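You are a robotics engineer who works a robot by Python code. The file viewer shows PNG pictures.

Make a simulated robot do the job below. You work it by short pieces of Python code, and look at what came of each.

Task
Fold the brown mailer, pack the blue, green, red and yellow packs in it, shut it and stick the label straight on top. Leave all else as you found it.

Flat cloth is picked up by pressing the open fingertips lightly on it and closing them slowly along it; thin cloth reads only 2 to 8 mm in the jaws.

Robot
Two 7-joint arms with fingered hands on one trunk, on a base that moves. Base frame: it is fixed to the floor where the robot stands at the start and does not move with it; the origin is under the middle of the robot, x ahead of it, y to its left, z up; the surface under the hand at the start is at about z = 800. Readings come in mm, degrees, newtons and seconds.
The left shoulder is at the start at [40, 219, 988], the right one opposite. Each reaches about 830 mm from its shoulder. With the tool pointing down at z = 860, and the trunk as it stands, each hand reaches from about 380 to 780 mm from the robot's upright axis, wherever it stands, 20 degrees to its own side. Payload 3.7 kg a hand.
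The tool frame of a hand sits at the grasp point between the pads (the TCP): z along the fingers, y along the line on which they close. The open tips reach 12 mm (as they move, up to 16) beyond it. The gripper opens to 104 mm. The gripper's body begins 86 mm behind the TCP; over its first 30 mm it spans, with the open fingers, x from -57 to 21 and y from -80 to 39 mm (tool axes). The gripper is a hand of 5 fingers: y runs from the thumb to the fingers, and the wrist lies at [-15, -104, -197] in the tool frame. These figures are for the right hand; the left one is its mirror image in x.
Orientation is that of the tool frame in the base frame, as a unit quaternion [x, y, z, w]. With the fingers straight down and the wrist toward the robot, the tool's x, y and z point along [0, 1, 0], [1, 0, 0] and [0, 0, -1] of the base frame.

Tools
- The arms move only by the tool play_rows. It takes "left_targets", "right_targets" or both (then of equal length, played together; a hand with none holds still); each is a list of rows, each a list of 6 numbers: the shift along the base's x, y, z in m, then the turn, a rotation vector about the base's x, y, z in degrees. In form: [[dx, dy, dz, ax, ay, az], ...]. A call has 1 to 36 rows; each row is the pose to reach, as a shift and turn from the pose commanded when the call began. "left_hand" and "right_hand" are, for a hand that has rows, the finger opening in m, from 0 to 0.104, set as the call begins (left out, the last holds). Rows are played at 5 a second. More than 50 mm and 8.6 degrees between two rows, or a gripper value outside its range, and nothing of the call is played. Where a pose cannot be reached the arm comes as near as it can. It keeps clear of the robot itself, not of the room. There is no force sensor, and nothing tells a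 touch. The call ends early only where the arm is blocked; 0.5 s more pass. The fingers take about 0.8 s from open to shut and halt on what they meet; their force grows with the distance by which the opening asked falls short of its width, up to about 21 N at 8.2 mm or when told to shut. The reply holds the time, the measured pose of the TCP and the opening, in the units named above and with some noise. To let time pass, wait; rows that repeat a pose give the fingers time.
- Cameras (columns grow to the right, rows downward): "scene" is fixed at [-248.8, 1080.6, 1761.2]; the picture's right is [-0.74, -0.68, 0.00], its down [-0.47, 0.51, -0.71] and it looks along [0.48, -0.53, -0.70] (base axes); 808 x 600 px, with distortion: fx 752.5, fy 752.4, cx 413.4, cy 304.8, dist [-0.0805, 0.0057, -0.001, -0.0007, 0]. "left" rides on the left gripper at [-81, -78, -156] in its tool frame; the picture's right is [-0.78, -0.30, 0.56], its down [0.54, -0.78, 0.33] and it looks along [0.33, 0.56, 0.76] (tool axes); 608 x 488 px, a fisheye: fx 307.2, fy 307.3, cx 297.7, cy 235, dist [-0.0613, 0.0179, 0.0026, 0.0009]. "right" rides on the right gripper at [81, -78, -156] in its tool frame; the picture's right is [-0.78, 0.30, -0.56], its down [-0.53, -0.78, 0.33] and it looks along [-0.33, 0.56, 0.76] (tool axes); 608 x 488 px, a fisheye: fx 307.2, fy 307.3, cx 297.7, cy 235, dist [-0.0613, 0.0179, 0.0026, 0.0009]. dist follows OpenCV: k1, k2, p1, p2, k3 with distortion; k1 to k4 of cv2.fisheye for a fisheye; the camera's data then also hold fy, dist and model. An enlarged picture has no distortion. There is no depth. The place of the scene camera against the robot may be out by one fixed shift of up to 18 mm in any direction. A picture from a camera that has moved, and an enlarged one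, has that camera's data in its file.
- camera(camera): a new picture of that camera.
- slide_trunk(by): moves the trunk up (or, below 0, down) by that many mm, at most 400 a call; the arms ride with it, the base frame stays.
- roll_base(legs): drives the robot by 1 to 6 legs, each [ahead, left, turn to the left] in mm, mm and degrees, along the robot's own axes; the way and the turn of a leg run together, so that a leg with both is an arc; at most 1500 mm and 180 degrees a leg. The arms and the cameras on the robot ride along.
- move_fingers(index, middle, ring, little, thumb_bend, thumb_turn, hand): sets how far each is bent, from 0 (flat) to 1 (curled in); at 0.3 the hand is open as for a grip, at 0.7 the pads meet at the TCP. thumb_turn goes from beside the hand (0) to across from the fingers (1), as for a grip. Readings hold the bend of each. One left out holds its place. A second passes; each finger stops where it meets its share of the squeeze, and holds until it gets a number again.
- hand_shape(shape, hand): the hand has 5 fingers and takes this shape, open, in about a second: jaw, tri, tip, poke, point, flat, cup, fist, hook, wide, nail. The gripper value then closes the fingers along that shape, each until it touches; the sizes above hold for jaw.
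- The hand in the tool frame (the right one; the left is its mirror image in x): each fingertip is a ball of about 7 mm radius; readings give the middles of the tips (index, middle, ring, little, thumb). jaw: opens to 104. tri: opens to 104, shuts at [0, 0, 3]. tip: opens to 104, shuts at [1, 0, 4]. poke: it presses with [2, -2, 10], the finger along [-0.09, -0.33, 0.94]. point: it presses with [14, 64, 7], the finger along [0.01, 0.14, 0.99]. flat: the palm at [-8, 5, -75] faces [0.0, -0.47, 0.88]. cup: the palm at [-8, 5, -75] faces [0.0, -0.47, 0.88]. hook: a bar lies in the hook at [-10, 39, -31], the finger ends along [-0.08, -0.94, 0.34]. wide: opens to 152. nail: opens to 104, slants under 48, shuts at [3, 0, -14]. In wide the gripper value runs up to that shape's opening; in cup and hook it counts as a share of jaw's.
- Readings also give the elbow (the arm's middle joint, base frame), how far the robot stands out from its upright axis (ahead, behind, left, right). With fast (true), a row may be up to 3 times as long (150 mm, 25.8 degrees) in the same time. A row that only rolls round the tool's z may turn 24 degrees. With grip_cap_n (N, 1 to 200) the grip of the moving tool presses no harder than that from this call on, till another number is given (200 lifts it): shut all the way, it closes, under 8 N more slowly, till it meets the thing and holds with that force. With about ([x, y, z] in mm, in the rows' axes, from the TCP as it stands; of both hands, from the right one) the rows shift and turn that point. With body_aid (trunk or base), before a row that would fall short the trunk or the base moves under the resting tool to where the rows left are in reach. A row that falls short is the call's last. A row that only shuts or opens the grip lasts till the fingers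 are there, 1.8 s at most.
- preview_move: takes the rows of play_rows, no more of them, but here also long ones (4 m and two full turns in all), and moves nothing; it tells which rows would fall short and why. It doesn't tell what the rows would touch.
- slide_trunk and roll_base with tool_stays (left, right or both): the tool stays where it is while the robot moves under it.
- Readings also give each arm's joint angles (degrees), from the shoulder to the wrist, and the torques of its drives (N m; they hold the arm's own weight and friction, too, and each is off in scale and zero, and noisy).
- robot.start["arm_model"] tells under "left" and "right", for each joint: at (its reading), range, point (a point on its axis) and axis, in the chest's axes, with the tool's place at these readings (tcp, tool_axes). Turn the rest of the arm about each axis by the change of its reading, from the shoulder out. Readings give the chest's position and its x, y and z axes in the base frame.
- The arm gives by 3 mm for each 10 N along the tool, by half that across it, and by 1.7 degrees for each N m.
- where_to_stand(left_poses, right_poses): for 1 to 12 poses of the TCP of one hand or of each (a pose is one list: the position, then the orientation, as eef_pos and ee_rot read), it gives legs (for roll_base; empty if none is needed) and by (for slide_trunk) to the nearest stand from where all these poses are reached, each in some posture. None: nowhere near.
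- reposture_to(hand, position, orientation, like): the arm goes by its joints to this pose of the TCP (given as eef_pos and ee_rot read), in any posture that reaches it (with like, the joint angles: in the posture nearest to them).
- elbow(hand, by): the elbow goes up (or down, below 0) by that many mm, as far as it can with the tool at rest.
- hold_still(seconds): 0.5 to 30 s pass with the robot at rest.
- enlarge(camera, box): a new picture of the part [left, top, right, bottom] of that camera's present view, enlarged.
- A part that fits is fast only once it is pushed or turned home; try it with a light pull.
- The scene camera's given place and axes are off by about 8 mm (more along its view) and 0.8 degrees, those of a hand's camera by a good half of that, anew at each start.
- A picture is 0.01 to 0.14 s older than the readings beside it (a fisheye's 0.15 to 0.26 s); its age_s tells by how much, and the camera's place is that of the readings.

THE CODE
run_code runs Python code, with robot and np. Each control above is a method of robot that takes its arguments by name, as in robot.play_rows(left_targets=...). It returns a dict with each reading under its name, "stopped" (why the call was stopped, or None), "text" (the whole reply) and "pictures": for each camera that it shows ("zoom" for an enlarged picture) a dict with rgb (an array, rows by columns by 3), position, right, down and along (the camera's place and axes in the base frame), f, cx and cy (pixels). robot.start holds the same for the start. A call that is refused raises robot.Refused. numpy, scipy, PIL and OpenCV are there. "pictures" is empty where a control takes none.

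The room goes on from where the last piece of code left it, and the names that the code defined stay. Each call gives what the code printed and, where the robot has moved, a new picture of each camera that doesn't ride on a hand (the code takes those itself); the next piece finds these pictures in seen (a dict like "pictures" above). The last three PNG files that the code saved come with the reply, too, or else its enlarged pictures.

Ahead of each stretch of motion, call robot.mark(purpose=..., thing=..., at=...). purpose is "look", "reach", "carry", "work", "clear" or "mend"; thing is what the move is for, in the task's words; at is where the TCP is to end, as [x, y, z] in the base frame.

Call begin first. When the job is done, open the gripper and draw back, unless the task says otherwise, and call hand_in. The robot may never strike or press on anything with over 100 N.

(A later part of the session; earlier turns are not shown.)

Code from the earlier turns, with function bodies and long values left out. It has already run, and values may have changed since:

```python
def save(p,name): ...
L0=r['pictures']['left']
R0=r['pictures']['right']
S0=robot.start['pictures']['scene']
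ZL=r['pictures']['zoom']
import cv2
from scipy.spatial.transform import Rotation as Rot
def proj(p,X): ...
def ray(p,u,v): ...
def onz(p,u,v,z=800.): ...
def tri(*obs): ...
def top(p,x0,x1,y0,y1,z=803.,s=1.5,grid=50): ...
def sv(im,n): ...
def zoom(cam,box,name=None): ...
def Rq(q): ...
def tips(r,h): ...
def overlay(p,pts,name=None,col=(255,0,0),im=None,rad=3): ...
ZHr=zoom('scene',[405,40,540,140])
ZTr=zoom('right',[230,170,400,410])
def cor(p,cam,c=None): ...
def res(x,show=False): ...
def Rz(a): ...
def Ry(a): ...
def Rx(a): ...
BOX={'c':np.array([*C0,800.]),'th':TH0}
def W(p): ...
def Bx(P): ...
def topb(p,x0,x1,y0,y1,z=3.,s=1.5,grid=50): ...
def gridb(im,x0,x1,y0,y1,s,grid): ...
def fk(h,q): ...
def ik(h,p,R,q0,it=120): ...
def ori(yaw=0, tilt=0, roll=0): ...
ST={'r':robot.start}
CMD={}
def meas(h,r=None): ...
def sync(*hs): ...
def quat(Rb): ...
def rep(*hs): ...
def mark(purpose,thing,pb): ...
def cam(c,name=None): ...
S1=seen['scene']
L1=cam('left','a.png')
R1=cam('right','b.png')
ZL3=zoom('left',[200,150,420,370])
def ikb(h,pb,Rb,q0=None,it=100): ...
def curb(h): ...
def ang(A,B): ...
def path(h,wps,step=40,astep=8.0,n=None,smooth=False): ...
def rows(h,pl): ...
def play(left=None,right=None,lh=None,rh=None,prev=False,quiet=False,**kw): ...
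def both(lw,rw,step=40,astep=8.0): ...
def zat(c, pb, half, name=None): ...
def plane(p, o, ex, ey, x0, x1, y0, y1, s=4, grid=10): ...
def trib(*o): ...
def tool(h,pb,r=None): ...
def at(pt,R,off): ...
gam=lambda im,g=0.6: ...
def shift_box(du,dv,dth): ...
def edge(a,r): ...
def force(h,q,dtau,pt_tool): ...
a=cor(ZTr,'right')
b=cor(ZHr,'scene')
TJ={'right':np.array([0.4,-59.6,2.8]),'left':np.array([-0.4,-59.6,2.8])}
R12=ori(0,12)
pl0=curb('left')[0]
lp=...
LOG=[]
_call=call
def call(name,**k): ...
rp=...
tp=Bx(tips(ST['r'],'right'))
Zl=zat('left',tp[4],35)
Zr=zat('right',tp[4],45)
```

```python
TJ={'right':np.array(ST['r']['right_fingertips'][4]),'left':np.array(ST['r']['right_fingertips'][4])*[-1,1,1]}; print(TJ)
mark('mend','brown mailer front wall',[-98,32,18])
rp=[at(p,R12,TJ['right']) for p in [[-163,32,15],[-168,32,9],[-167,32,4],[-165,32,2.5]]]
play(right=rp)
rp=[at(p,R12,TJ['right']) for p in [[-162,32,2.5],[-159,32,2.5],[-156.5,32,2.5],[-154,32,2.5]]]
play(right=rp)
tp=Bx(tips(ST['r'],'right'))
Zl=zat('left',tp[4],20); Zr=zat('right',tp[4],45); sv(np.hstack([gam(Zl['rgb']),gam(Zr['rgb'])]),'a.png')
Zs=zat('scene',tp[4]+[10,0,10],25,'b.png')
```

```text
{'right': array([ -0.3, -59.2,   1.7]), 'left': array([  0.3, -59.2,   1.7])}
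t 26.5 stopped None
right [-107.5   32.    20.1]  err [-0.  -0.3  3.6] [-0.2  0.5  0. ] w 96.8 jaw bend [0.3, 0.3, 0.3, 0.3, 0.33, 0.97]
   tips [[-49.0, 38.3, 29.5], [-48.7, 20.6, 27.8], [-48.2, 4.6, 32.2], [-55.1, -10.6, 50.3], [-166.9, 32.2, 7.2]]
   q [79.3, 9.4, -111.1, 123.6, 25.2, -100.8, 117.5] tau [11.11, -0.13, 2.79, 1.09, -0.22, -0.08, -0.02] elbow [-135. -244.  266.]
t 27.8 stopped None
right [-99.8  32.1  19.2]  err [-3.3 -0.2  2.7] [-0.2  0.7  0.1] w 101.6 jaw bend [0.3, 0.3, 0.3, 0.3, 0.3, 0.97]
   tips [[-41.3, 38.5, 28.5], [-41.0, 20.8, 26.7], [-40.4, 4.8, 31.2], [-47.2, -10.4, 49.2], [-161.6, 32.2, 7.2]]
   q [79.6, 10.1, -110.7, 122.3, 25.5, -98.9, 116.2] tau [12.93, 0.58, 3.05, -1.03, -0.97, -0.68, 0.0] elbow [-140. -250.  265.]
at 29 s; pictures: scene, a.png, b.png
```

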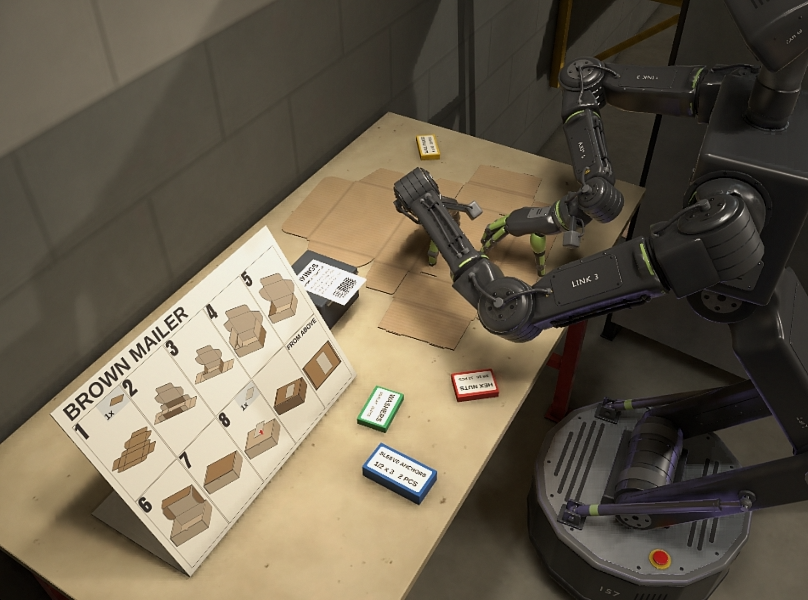

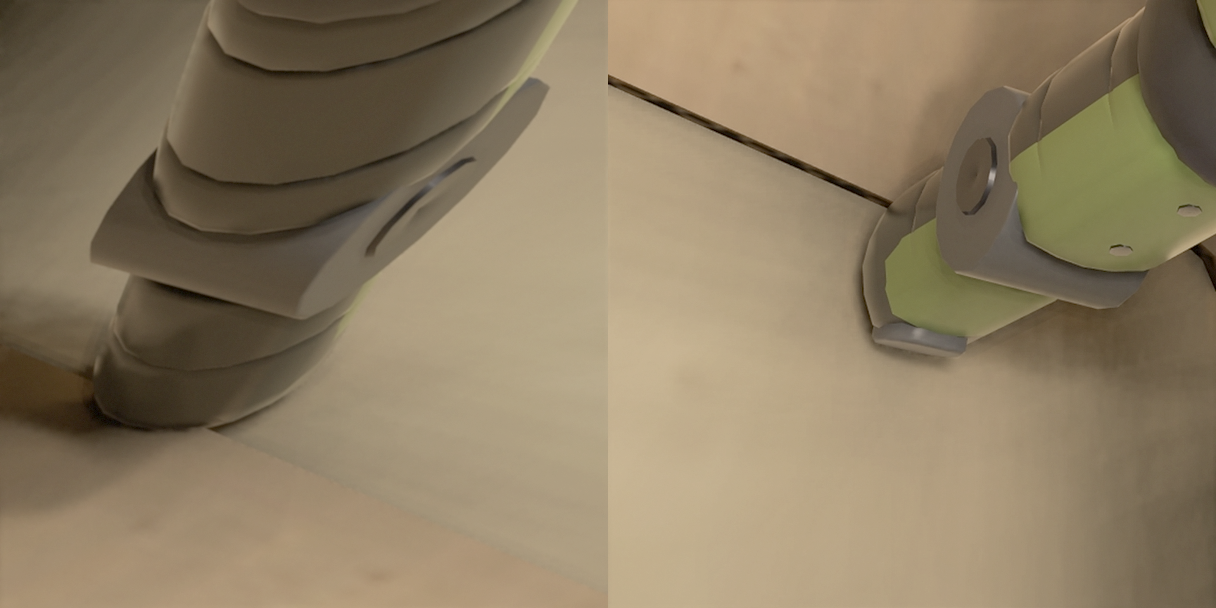

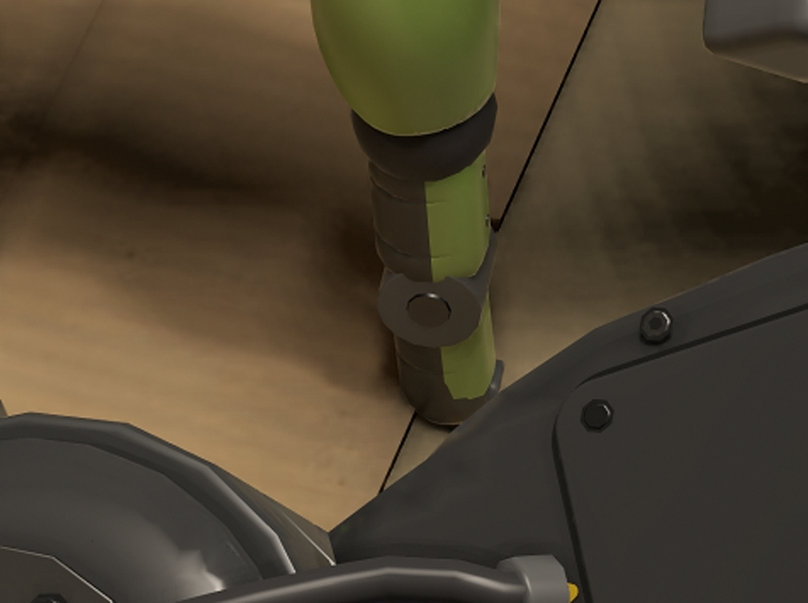

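```python
mark('work','brown mailer front wall',[-95,32,28])
rp=[at(p,R12,TJ['right']) for p in [[-152,32,3],[-151,32,4.5],[-151,32,6],[-151,32,8],[-151,32,10],[-151,32,12],[-151,32,14.5]]]
play(right=rp)
tp=Bx(tips(ST['r'],'right'))
Zl=zat('left',tp[4],35); Zr=zat('right',tp[4],45); sv(np.hstack([gam(Zl['rgb']),gam(Zr['rgb'])]),'a.png')
Zs=zat('scene',tp[4]+[10,0,10],35,'b.png')
```

```text
t 31.5 stopped None
right [-93.8  32.5  28.1]  err [-0.4  0.2 -0.4] [-0.2  0.2 -0. ] w 101.8 jaw bend [0.3, 0.3, 0.3, 0.3, 0.3, 0.97]
   tips [[-35.4, 38.7, 37.9], [-35.1, 21.0, 36.1], [-34.6, 5.0, 40.6], [-41.7, -10.1, 58.6], [-150.5, 31.9, 13.8]]
   q [80.5, 10.3, -109.4, 122.6, 26.2, -99.5, 115.3] tau [13.06, -0.03, 4.1, 1.25, -0.75, -0.44, 0.11] elbow [-136. -254.  271.]
at 33 s; pictures: scene, a.png, b.png
```

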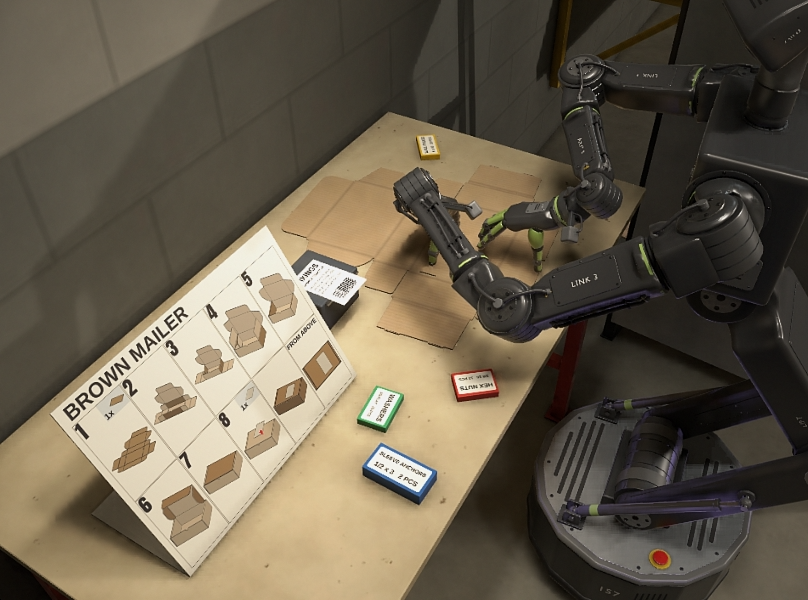

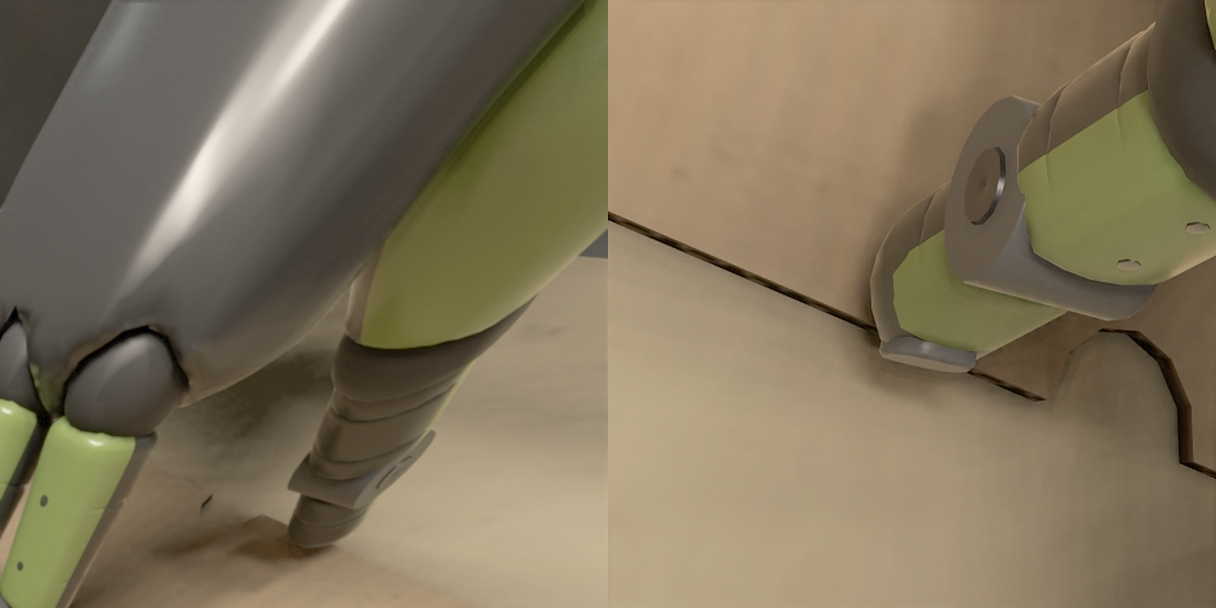

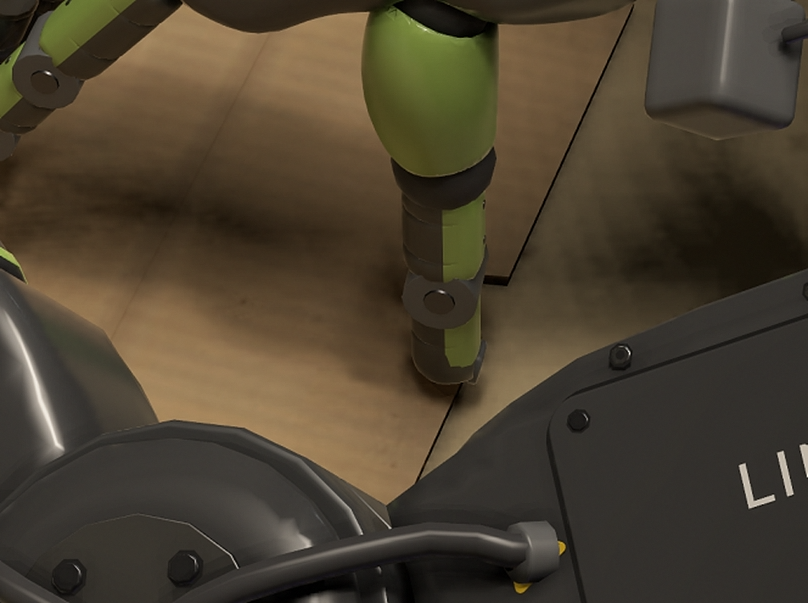

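```python
Zs=zoom('scene',[380,130,680,470]); 
sv(np.hstack([topb(cor(L1,'left'),-330,200,0,650,z=0,s=1.4),topb(cor(S0,'scene'),-330,200,-420,0,z=0,s=1.4)]),'a.png')
sv(topb(cor(S1,'scene'),-330,200,-420,750,z=0,s=1.2),'b.png')
R4=cam('right'); L4=cam('left')
sv(np.hstack([topb(cor(R4,'right'),-330,120,-150,400,z=0,s=1.5),topb(cor(L4,'left'),-330,120,-150,400,z=0,s=1.5)]),'c.png')
```

```text
at 36 s; pictures: a.png, b.png, c.png
```

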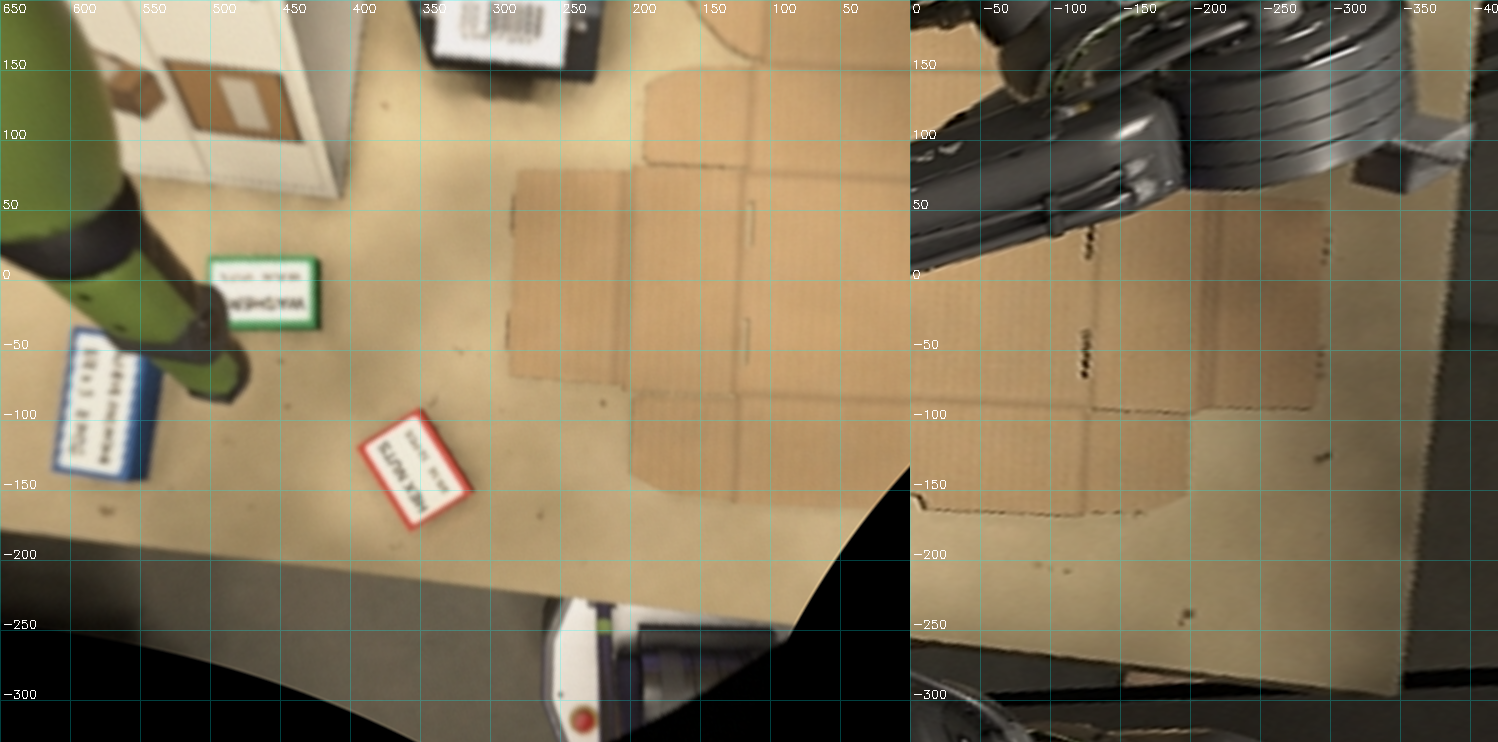

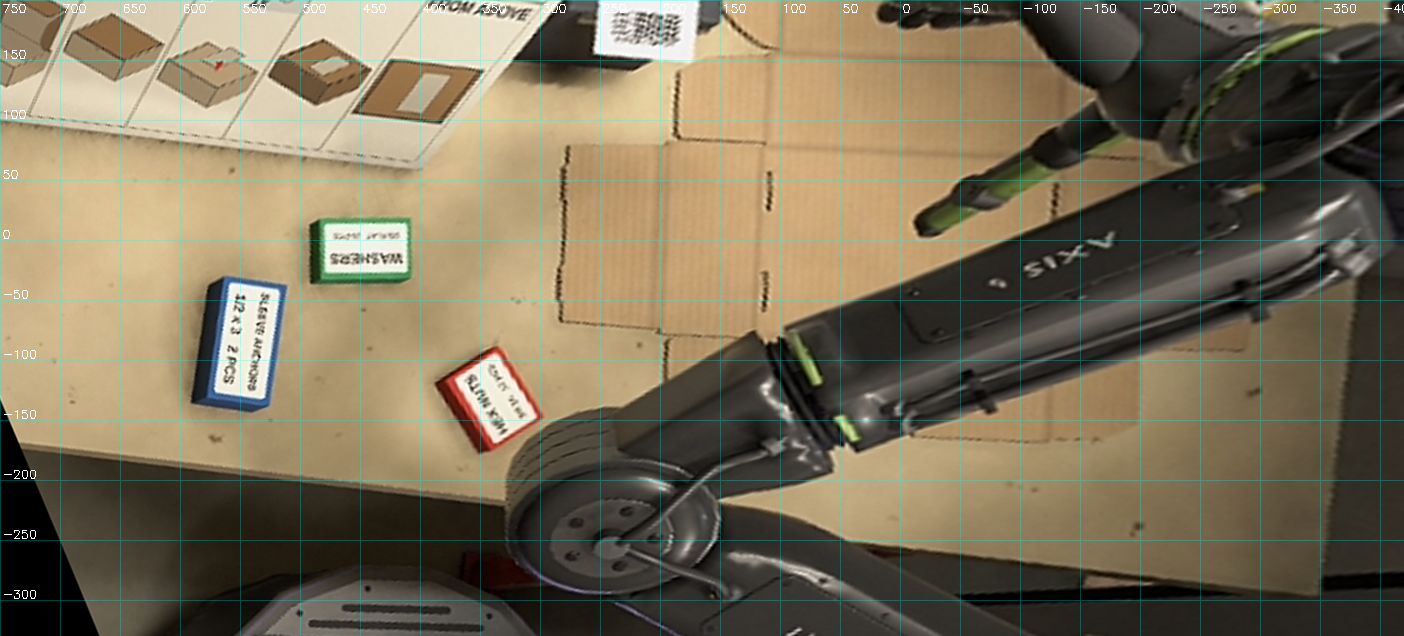

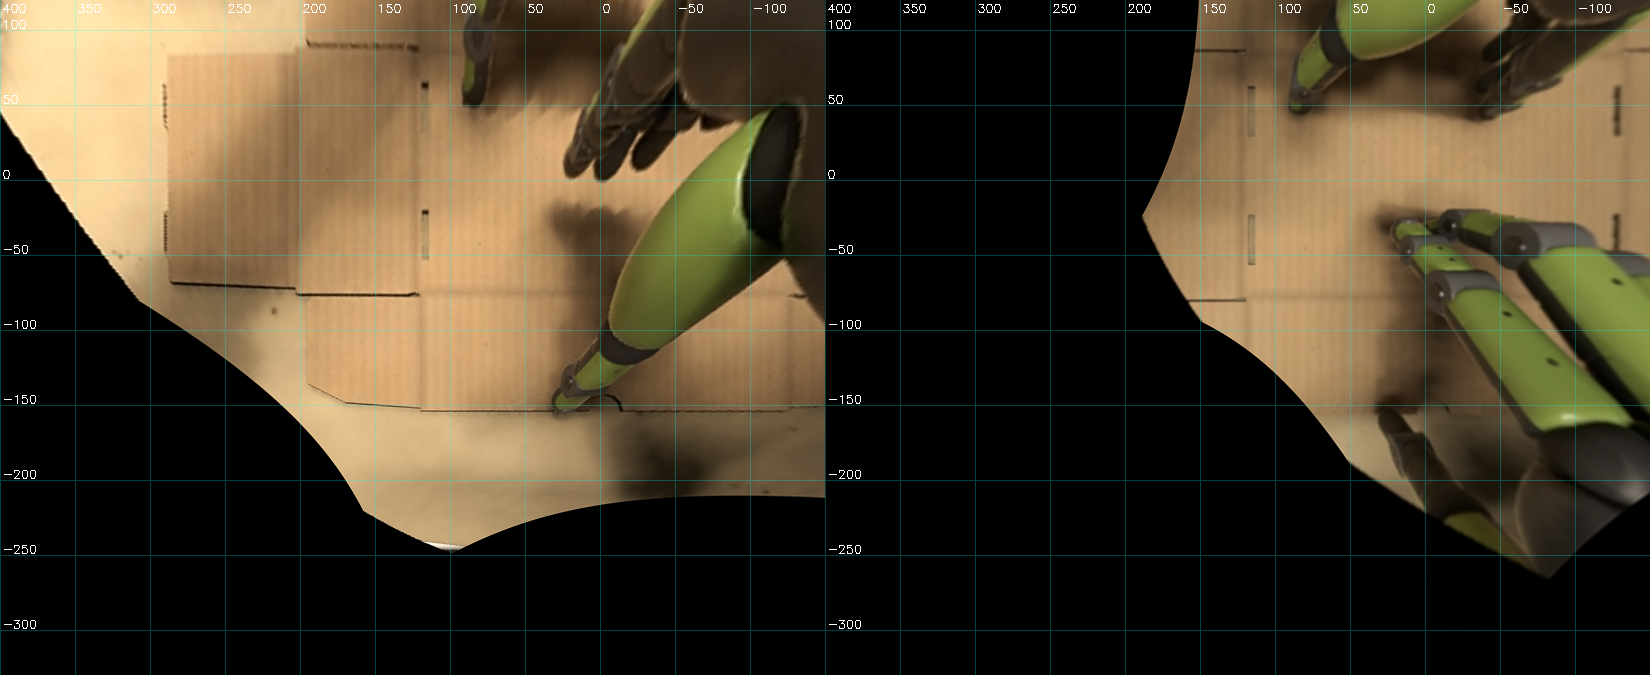

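```python
Sn=cam('scene'); Zs=zoom('scene',[480,0,808,600]); sv(gam(Zs['rgb'],0.55),'a.png')
sv(np.hstack([gam(L4['rgb']),gam(R4['rgb'])]),'b.png')
c=cor(Sn,'scene')
for uv in [(608,333),(790,378),(807,599),(807,420),(700,599)]:
    print(uv,Bx(onz(c,*uv,z=0)).round(),Bx(onz(c,*uv,z=100)).round())
print(ST['r']['stands out'],Bx([*ST['r']['robot x, y, heading'][:2],800]))
sv(np.hstack([gam(zoom('right',[250,300,608,488])['rgb']),gam(zoom('left',[0,0,400,250])['rgb'])]),'c.png')
```

```text
(608, 333) [-281. -689. -800.] [-285. -586. -700.]
(790, 378) [-861. -719. -800.] [-833. -614. -700.]
(807, 599) [-950.   27. -800.] [-916.   90. -700.]
(807, 420) [-920. -564. -800.] [-888. -468. -700.]
(700, 599) [-696.  125. -800.] [-677.  182. -700.]
[588.0, 365.0, 380.0, 329.0] [-476.57602984   18.03500402    0.        ]
at 40 s; pictures: a.png, b.png, c.png
```

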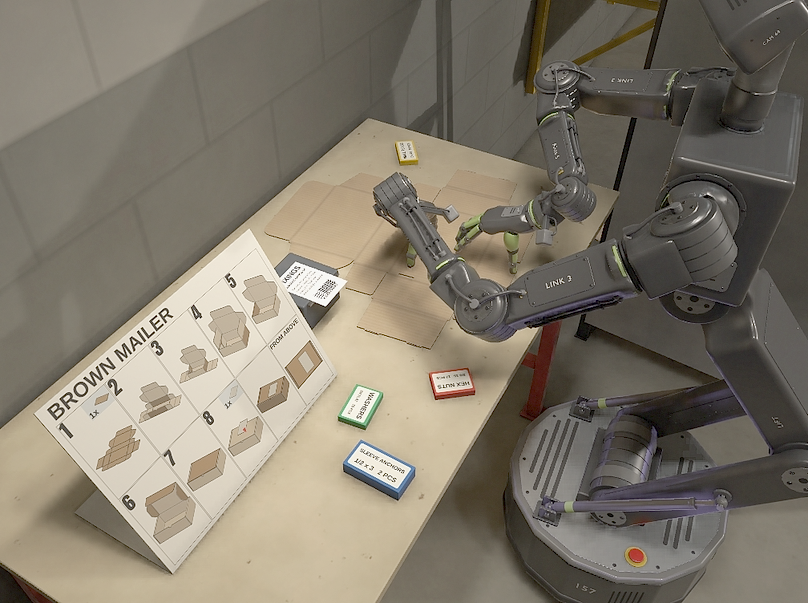

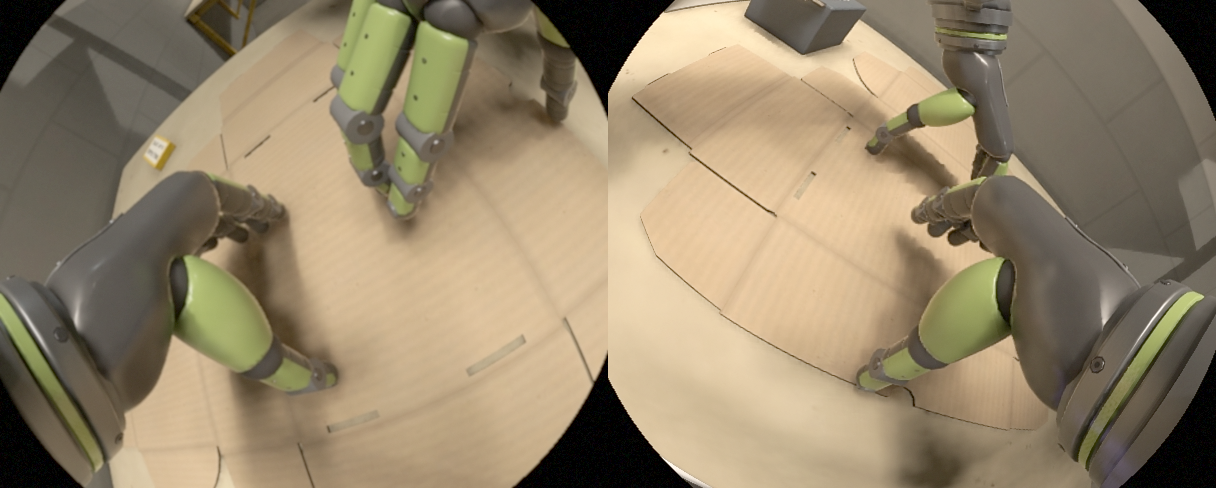

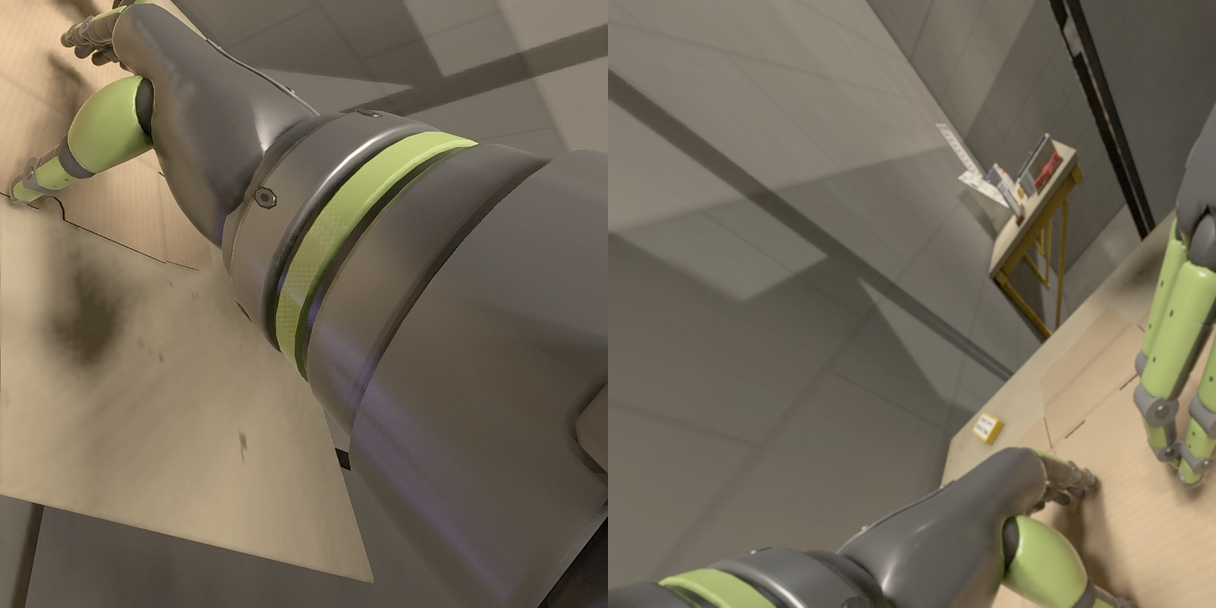

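```python
Zq=cor(zoom('left',[0,0,400,250]),'left'); c=cor(Sn,'scene')
def bearing(*o):
    A=[];b=[]
    for p,u,v in o:
        d=ray(p,u,v)[:2]; n=np.array([-d[1],d[0]])/np.linalg.norm(d); A.append(n); b.append(n@p['position'][:2])
    return Bx([*np.linalg.lstsq(np.array(A),np.array(b),rcond=None)[0],800]).round()
print('post',bearing((c,682,5),(c,655,140),(Zq,457,20),(Zq,532,225)))
TAB={'p':W([-256,0,0]),'th':BOX['th']-6.85}
def move_with_box(du,dv,dth,dry=False):
    # rigid move of robot and box; du,dv in the new box axes
    x,y,hd=ST['r']['robot x, y, heading']; rb=Bx([x,y,800])
    th=BOX['th']+dth; c=BOX['c']+Rz(th)@[du,dv,0]
    new=c+Rz(th)@rb; d=Rz(hd+dth/2).T@(new-[x,y,800])
    leg=[round(float(d[0]),1),round(float(d[1]),1),round(float(dth),2)]; print(leg,new)
    if dry: return
    r0=ST['r']; A0=np.array(r0['chest axes']).T; c0=np.array(r0['chest position'])
    r=call('roll_base',legs=[leg]); x1,y1,h1=r['robot x, y, heading']; print(r['robot x, y, heading'],r['stopped'],r['chest position'],r0['chest position'])
    T=Rz(h1-hd); f=lambda P:T@(P-[x,y,0])+[x1,y1,0]
    BOX['c']=f(BOX['c']); BOX['th']+=h1-hd
    for h in CMD: CMD[h]=(f(CMD[h][0]),T@CMD[h][1])
    rep()
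robot.mark(purpose='carry',thing='brown mailer',at=(W([45,32,13])+Rz(TAB['th'])@[-206,-45,0]).round(1).tolist())
move_with_box(-206,-45,-6.85)
Zs=cor(zoom('scene',[330,140,660,400]),'scene'); sv(topb(Zs,-200,420,-350,400,z=3,s=1.5),'a.png')
R4=cam('right'); L4=cam('left')
sv(np.hstack([topb(cor(R4,'right'),-200,120,-150,350,z=3,s=1.8),topb(cor(L4,'left'),-200,120,-200,200,z=3,s=1.8)]),'c.png')
```

```text
post [-268. -735.    0.]
[-206.8, 18.2, -6.85] [-202.24708227  -59.97303082  800.        ]
[-206.9, -60.4, 10.5] None [-203.9, -60.2, 1129.6] [1.1, -28.0, 1129.2]
t 44.3 stopped None
left [48.6 31.9 10.8]  err [ 3.6 -0.1  6.8] [-0.6 -0.2  0.2] w 95.7 jaw bend [0.3, 0.3, 0.3, 0.32, 0.38, 0.97]
   tips [[42.7, -27.0, 7.9], [57.8, -27.4, 7.8], [76.6, -27.7, 11.4], [90.5, -24.0, 29.7], [46.0, 90.4, 9.1]]
   q [54.2, 17.4, -49.2, 72.4, 76.9, -77.7, -50.8] tau [12.46, 0.21, 2.31, 1.71, -0.75, 0.8, -0.08] elbow [-168.  308.  159.]
right [-89.4  33.   28.3]  err [ 4.1  0.7 -0.2] [-0.3  0.   0.4] w 101.8 jaw bend [0.3, 0.3, 0.3, 0.3, 0.3, 0.97]
   tips [[-31.0, 39.6, 38.2], [-30.6, 21.9, 36.5], [-30.0, 5.9, 41.0], [-37.0, -9.2, 59.0], [-146.0, 32.1, 13.8]]
   q [80.4, 10.3, -109.5, 122.6, 26.0, -99.5, 115.3] tau [12.55, -1.11, 4.37, 0.4, -0.83, -0.37, -0.01] elbow [-128. -249.  270.]
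at 46 s; pictures: scene, a.png, c.png
```

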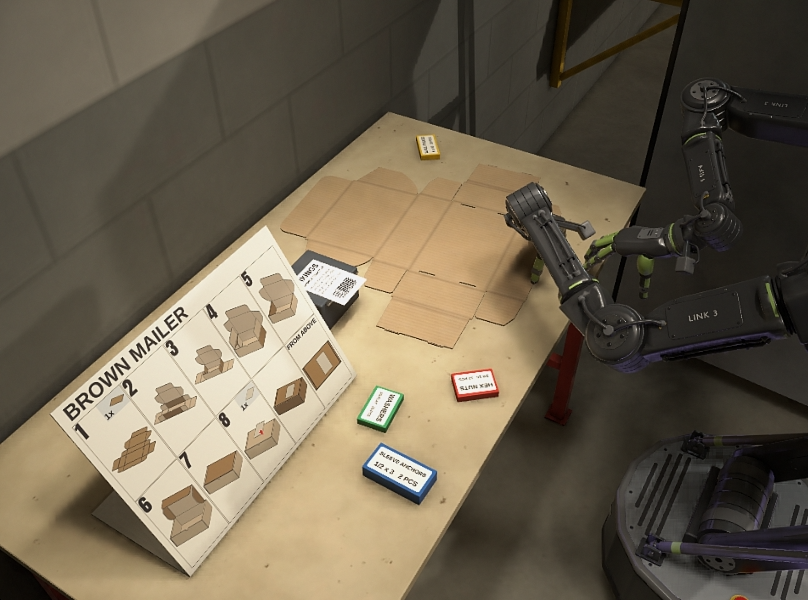

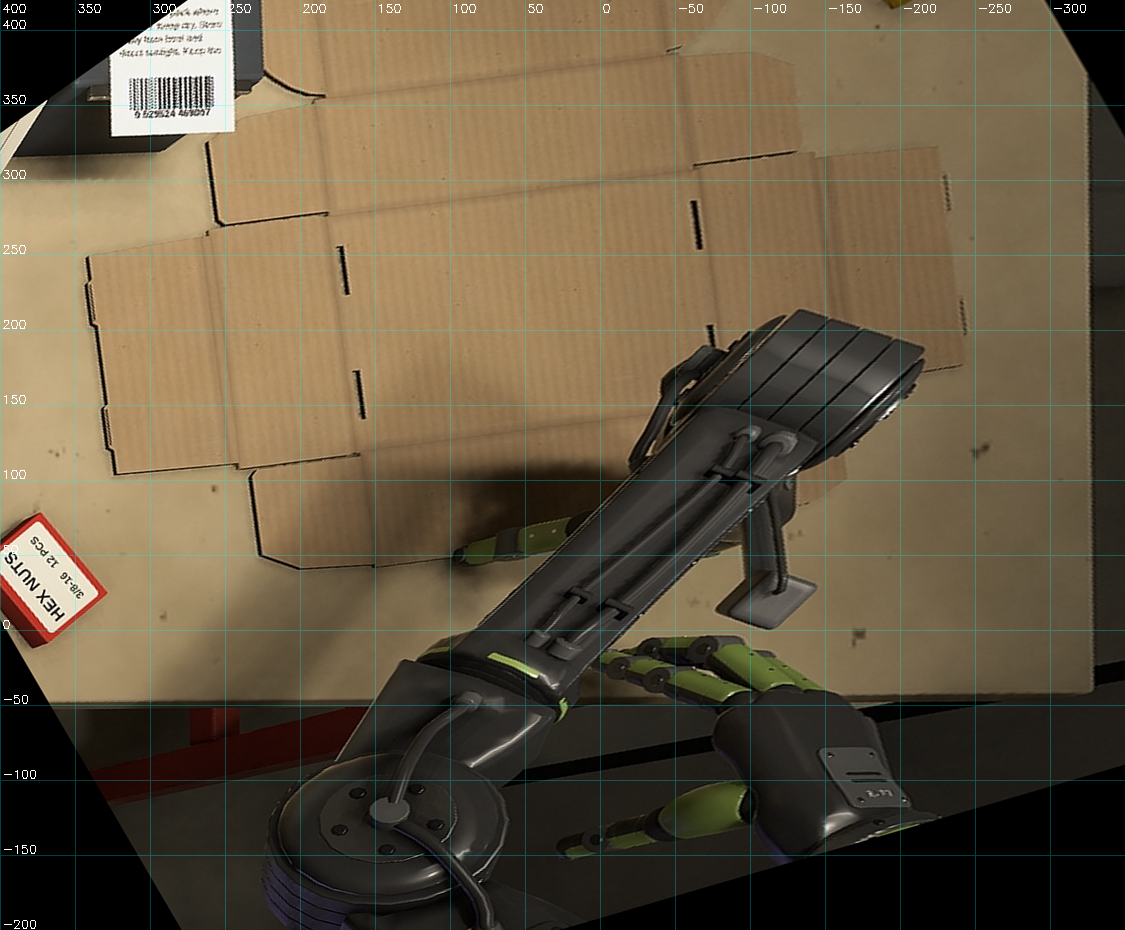

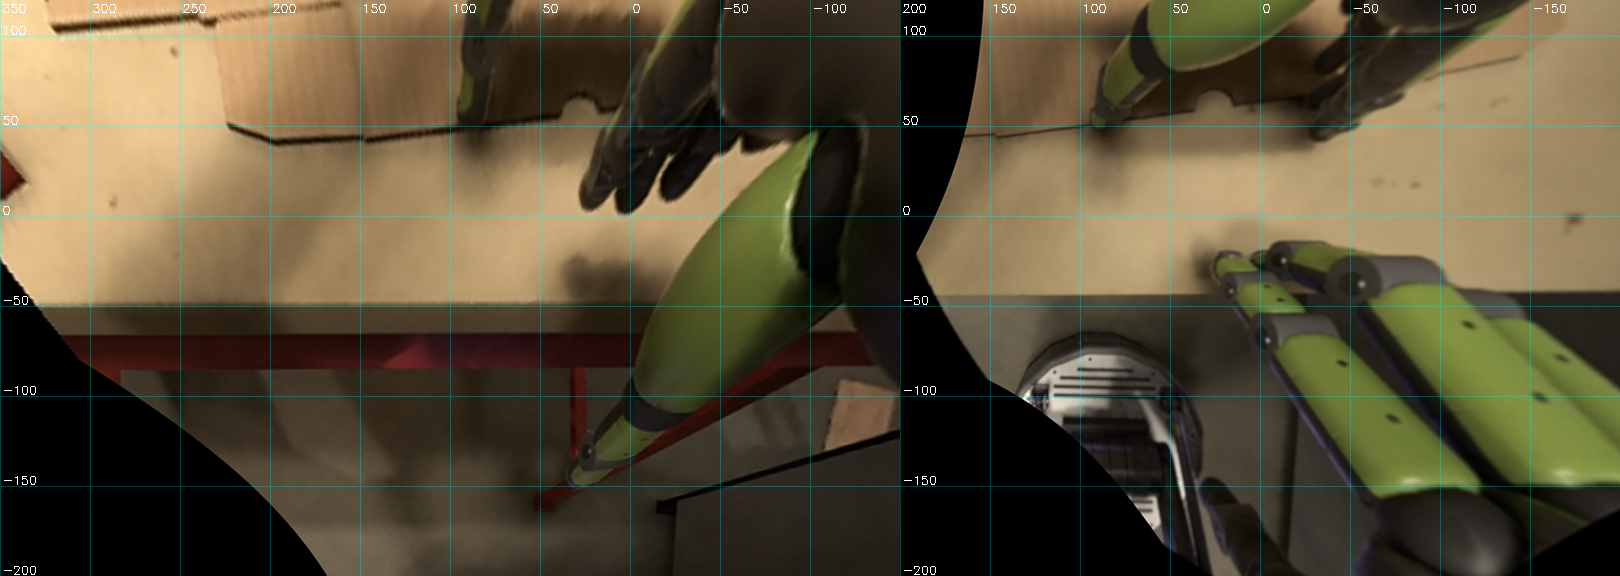

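```python
OLD=dict(BOX)
shift_box(213.3,49.3,7.3)
FLAT0=dict(BOX)
GOAL={'c':OLD['c']+Rz(OLD['th'])@[2,17,0],'th':OLD['th']+0.55}
sync('right')
FL_=np.array([-5.4,49.5,3.3]); PK=np.array([2.6,0.3,3.4])
RL=ori(0,-4); RR=ori(0,19)
print(ikb('left',*at([92,245,7],RL,FL_)),ikb('right',*at([92,-240,7],RR,PK)))
lp,rp=both([(curb('left')[0]+[0,5,30],curb('left')[1]),([-40,170,60],ori(-40,0)),at([93,245,24],RL,FL_)],
           [(curb('right')[0]+[15,-25,25],curb('right')[1]),([-120,-190,75],ori(0,15)),at([93,-240,24],RR,PK)])
play(lp,rp,prev=True); print(len(lp))
```

```text
{'c': array([460.81817635, 115.83527879, 800.        ]), 'th': np.float64(19.490429002773247)}
(array([ 64.,  25., -47.,  45.,  40., -62.,  21.]), np.float64(0.0), np.float64(0.0), 43, array([-330.,  345.,  213.])) (array([ 72.,  -0., -78.,   2.,  98., -17., -23.]), np.float64(40.8), np.float64(0.7), 0, array([-382., -215.,  232.]))
right hand would fall short: row 15 (row 15: the arm is stretched; short by 23.0 mm and 0.0 degrees; no clear posture reaches the last pose from here; it does with the base 100.0 mm ahead and 0.0 to the left; with body_aid the robot looks for a place from which the rows are in reach)
left fingertips at the last pose, as now bent (base frame): [[480.0, 381.0, 831.0], [474.0, 397.0, 830.0], [469.0, 414.0, 834.0], [462.0, 426.0, 852.0], [369.0, 347.0, 840.0]]
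right fingertips at the last pose, as now bent (base frame): [[680.0, -58.0, 845.0], [686.0, -74.0, 844.0], [691.0, -90.0, 848.0], [687.0, -107.0, 865.0], [576.0, -101.0, 807.0]]
15
at 48 s; pictures: scene
```

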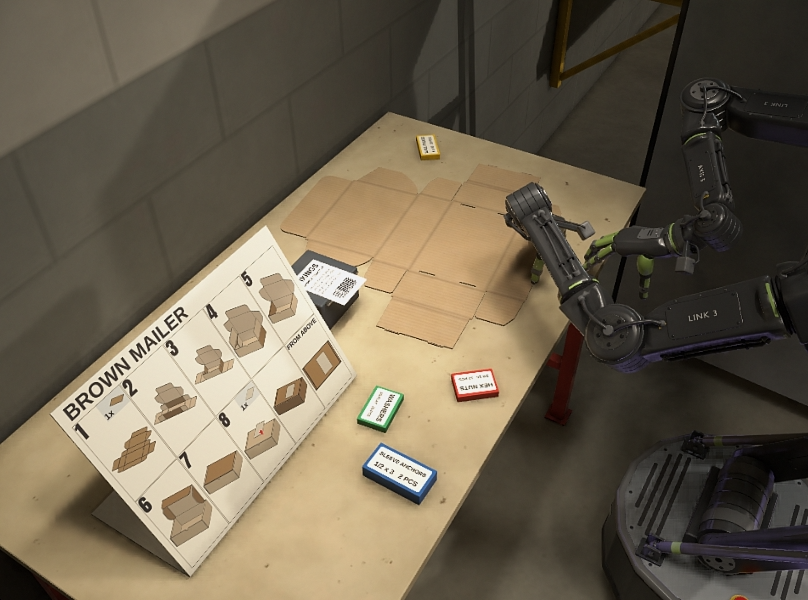

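```python
mark('mend','brown mailer',[30,-254,45])
call('hand_shape',shape='point',hand='right'); print(ST['r']['right_fingertips'])
PT=np.array(ST['r']['right_fingertips'][0]); RR=ori(0,18)
print([(RR@(np.array(t)-PT)).round() for t in ST['r']['right_fingertips']], ikb('right',*at([92,-240,7],RR,PT)))
lp,rp=both([(curb('left')[0]+[0,5,30],curb('left')[1]),([-40,170,60],ori(-40,0)),at([93,245,24],RL,FL_)],
           [(curb('right')[0]+[15,-25,25],curb('right')[1]),([-140,-190,75],ori(0,15)),at([93,-240,24],RR,PT)])
play(lp,rp,prev=True); print(len(lp))
```

```text
[[15.3, 66.5, -1.3], [-9.9, -7.3, -55.1], [-24.8, -11.0, -56.4], [-38.2, -11.6, -62.0], [16.4, 40.5, -24.8]]
[array([0., 0., 0.]), array([-87., -25.,  28.]), array([-91., -40.,  28.]), array([-93., -54.,  34.]), array([-32.,   1.,  14.])] (array([ 68.,  20., -78.,  38.,  53., -23.,  25.]), np.float64(0.0), np.float64(0.0), 36, array([-413., -299.,  216.]))
every row is in reach
left fingertips at the last pose, as now bent (base frame): [[480.0, 381.0, 831.0], [474.0, 397.0, 830.0], [469.0, 414.0, 834.0], [462.0, 426.0, 852.0], [369.0, 347.0, 840.0]]
right fingertips at the last pose, as now bent (base frame): [[628.0, -81.0, 824.0], [555.0, -131.0, 854.0], [556.0, -148.0, 856.0], [559.0, -160.0, 863.0], [592.0, -90.0, 840.0]]
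15
at 49 s; pictures: scene
```

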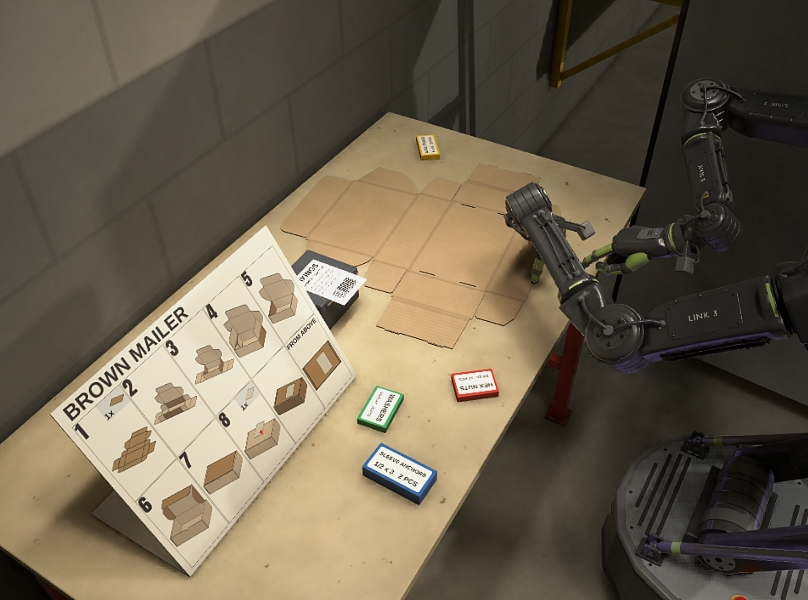

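```python
RR=ori(0,14)
lp,rp=both([(curb('left')[0]+[0,3,32],curb('left')[1]),([-40,170,60],ori(-40,0)),at([93,245,22],RL,FL_)],
           [(curb('right')[0]+[15,-25,25],curb('right')[1]),([-140,-190,70],ori(0,14)),at([93,-240,22],RR,PT)])
mark('mend','brown mailer',lp[-1][0])
play(lp,rp,lh=86)
R5=cam('right'); L5=cam('left')
sv(np.hstack([topb(cor(L5,'left'),-150,250,50,400,z=3,s=1.8),topb(cor(R5,'right'),-150,250,-380,-30,z=3,s=1.8)]),'c.png')
print(ST['r']['chest position'])
```

```text
t 53.2 stopped None
left [ 45.7 240.   38.8]  err [  1.8 -10.4  10.1] [ 0.6 -1.6 -0.5] w 86.1 jaw bend [0.37, 0.38, 0.39, 0.38, 0.37, 0.98]
   tips [[95.3, 234.6, 32.3], [94.9, 247.9, 32.6], [92.1, 267.3, 36.4], [96.0, 281.9, 51.7], [-5.3, 241.0, 38.2]]
   q [63.1, 24.4, -41.7, 49.3, 35.5, -65.7, 20.9] tau [20.6, 10.18, 4.82, -0.01, -2.74, 1.6, 0.32] elbow [-330.  341.  212.]
right [  28.4 -257.5    6.6]  err [-0.4 -2.2  1.9] [0.2 0.2 0. ] w 0.0 point bend [0.29, 1.0, 1.0, 1.0, 0.98, 0.87]
   tips [[89.3, -243.6, 21.7], [8.8, -266.0, 60.4], [4.0, -282.2, 64.6], [3.5, -293.6, 68.5], [52.1, -238.7, 40.6]]
   q [82.0, 17.9, -115.0, 37.1, 86.5, -18.2, 25.9] tau [19.32, 0.02, 2.61, -2.77, -0.14, 0.82, 0.01] elbow [-393. -294.  280.]
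[-203.3, -64.3, 1130.5]
at 53 s; pictures: scene, c.png
```

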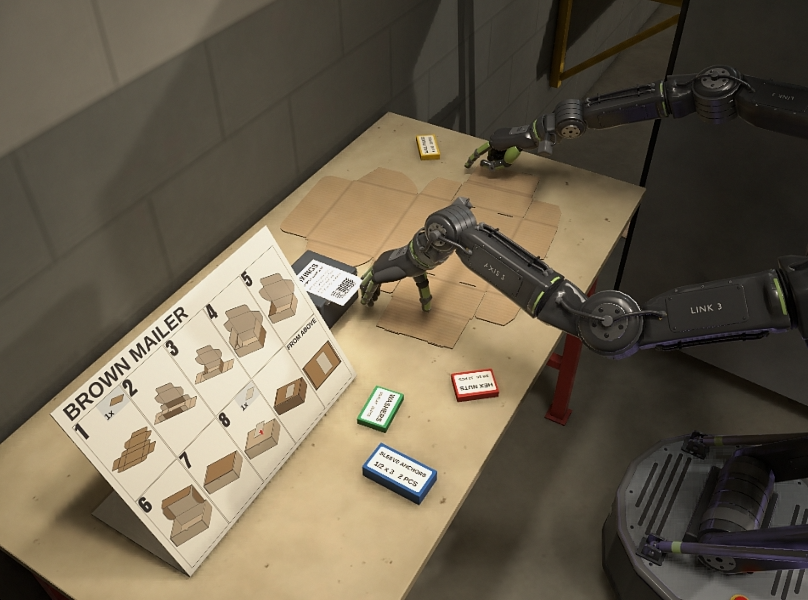

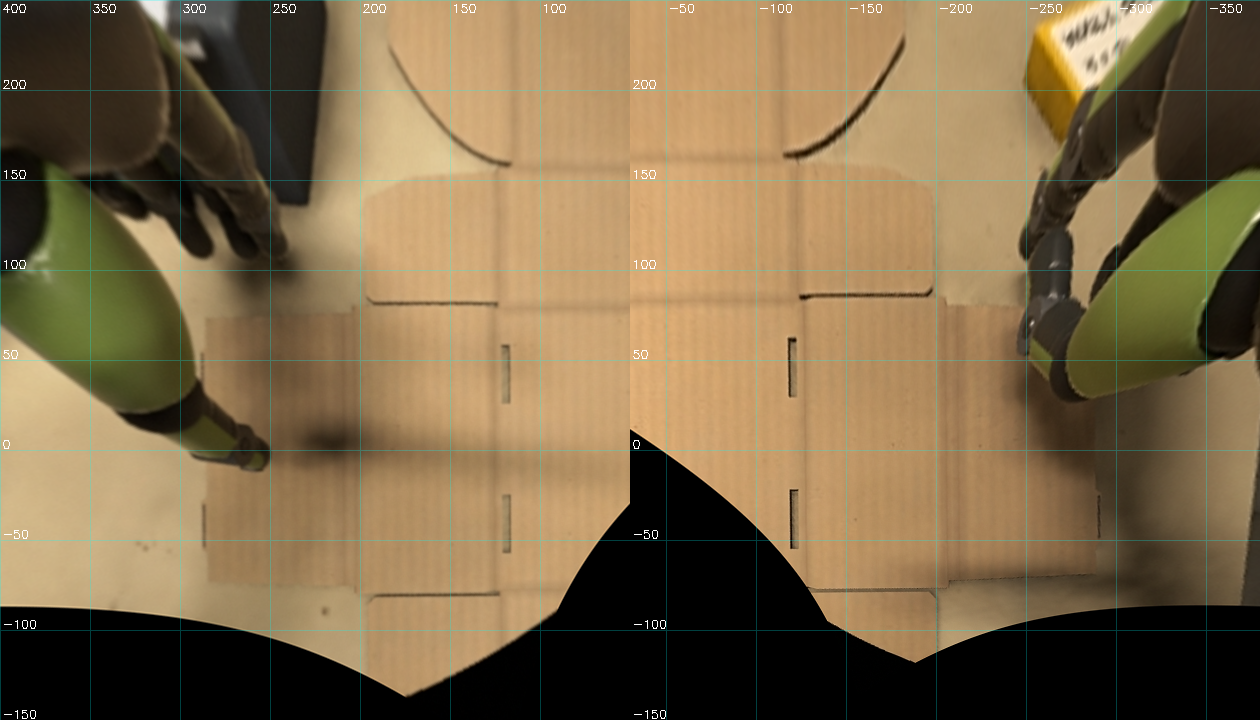

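```python
def campose(h):
    p=cam(h); sx=-1 if h=='left' else 1
    p0=L0 if h=='left' else R0; t0,Rt0=meas(h,robot.start)
    A0=np.stack([p0['right'],p0['down'],p0['along']],1); A=np.stack([p['right'],p['down'],p['along']],1)
    R=Rot.from_matrix(A@A0.T@Rt0).as_matrix(); return p['position']-R@(Rt0.T@(p0['position']-t0)),R
for h in ('left','right'):
    p,R=campose(h); print(h,Bx(p).round(1),((p-CMD[h][0])@Rz(BOX['th'])).round(1))
Zs=zoom('scene',[310,220,450,340],'a.png'); cam('left','b.png')
print(ST['r']['text'])
```

```text
left [ 44.5 240.5  36. ] [ 0.7 -9.9  7.2]
right [  30.2 -258.5    6.4] [ 1.5 -3.2  1.8]
t: 53.2
left_eef_pos: [423.8, 357.3, 838.8]
left_ee_rot: [0.581, 0.814, -0.014, -0.016]
left_grip_width: 86.1
left_shape: jaw
left_bend: [0.37, 0.38, 0.39, 0.38, 0.37, 0.98]
left_fingertips: [[-5.0, 49.9, 4.4], [8.3, 49.4, 4.2], [27.7, 46.2, 0.8], [42.5, 49.4, -14.5], [0.5, -50.9, 2.7]]
left_joint angles: [63.1, 24.4, -41.7, 49.3, 35.5, -65.7, 20.9]
left_joint torques: [20.6, 10.18, 4.82, -0.01, -2.74, 1.6, 0.32]
left_elbow: [35.5, 327.2, 1011.5]
right_eef_pos: [573.5, -117.4, 806.6]
right_ee_rot: [0.573, 0.811, 0.099, 0.068]
right_grip_width: 0.0
right_shape: point
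right_bend: [0.29, 1.0, 1.0, 1.0, 0.98, 0.87]
right_fingertips: [[13.9, 62.7, -0.1], [-8.3, -6.2, -56.9], [-24.5, -9.9, -62.2], [-35.9, -9.4, -66.2], [18.9, 31.1, -27.3]]
right_joint angles: [82.0, 17.9, -115.0, 37.1, 86.5, -18.2, 25.9]
right_joint torques: [19.32, 0.02, 2.61, -2.77, -0.14, 0.82, 0.01]
right_elbow: [188.6, -292.8, 1079.5]
left joints allow a turn about the tool's z of: [30.0, -50.0]
right joints allow a turn about the tool's z of: [0.0, 0.0]
trunk travel left (down, up): [-366.0, 105.0]
robot x, y, heading: [-207.2, -60.8, 10.5]
stands out: [824.0, 364.0, 410.0, 373.0]
chest position: [-203.3, -64.3, 1130.5]
chest axes: [[0.9824, 0.1867, -0.0009], [-0.1867, 0.9824, 0.0021], [0.0012, -0.0019, 1.0]]
at 53 s; pictures: a.png, b.png
```

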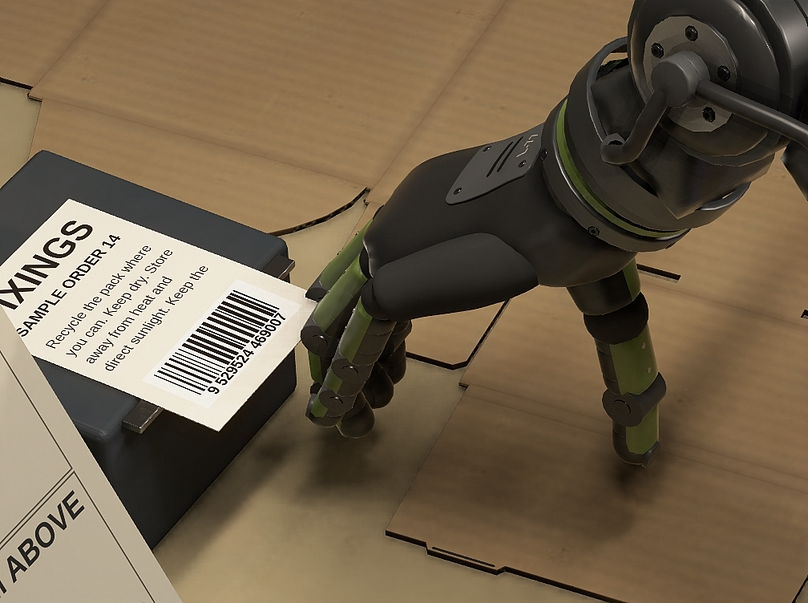

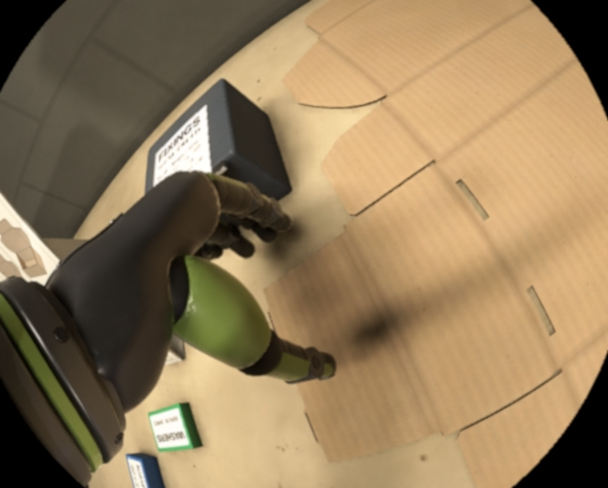

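```python
Zn=zoom('scene',[270,235,400,335])
sv(np.hstack([ZL['rgb'],Zn['rgb']]),'a.png'); save(ZL3,'b.png')
sv(cv2.resize(R1['rgb'][100:230,0:130],None,fx=5,fy=5,interpolation=cv2.INTER_CUBIC),'c.png')
```

```text
at 53 s; pictures: a.png, b.png, c.png
```

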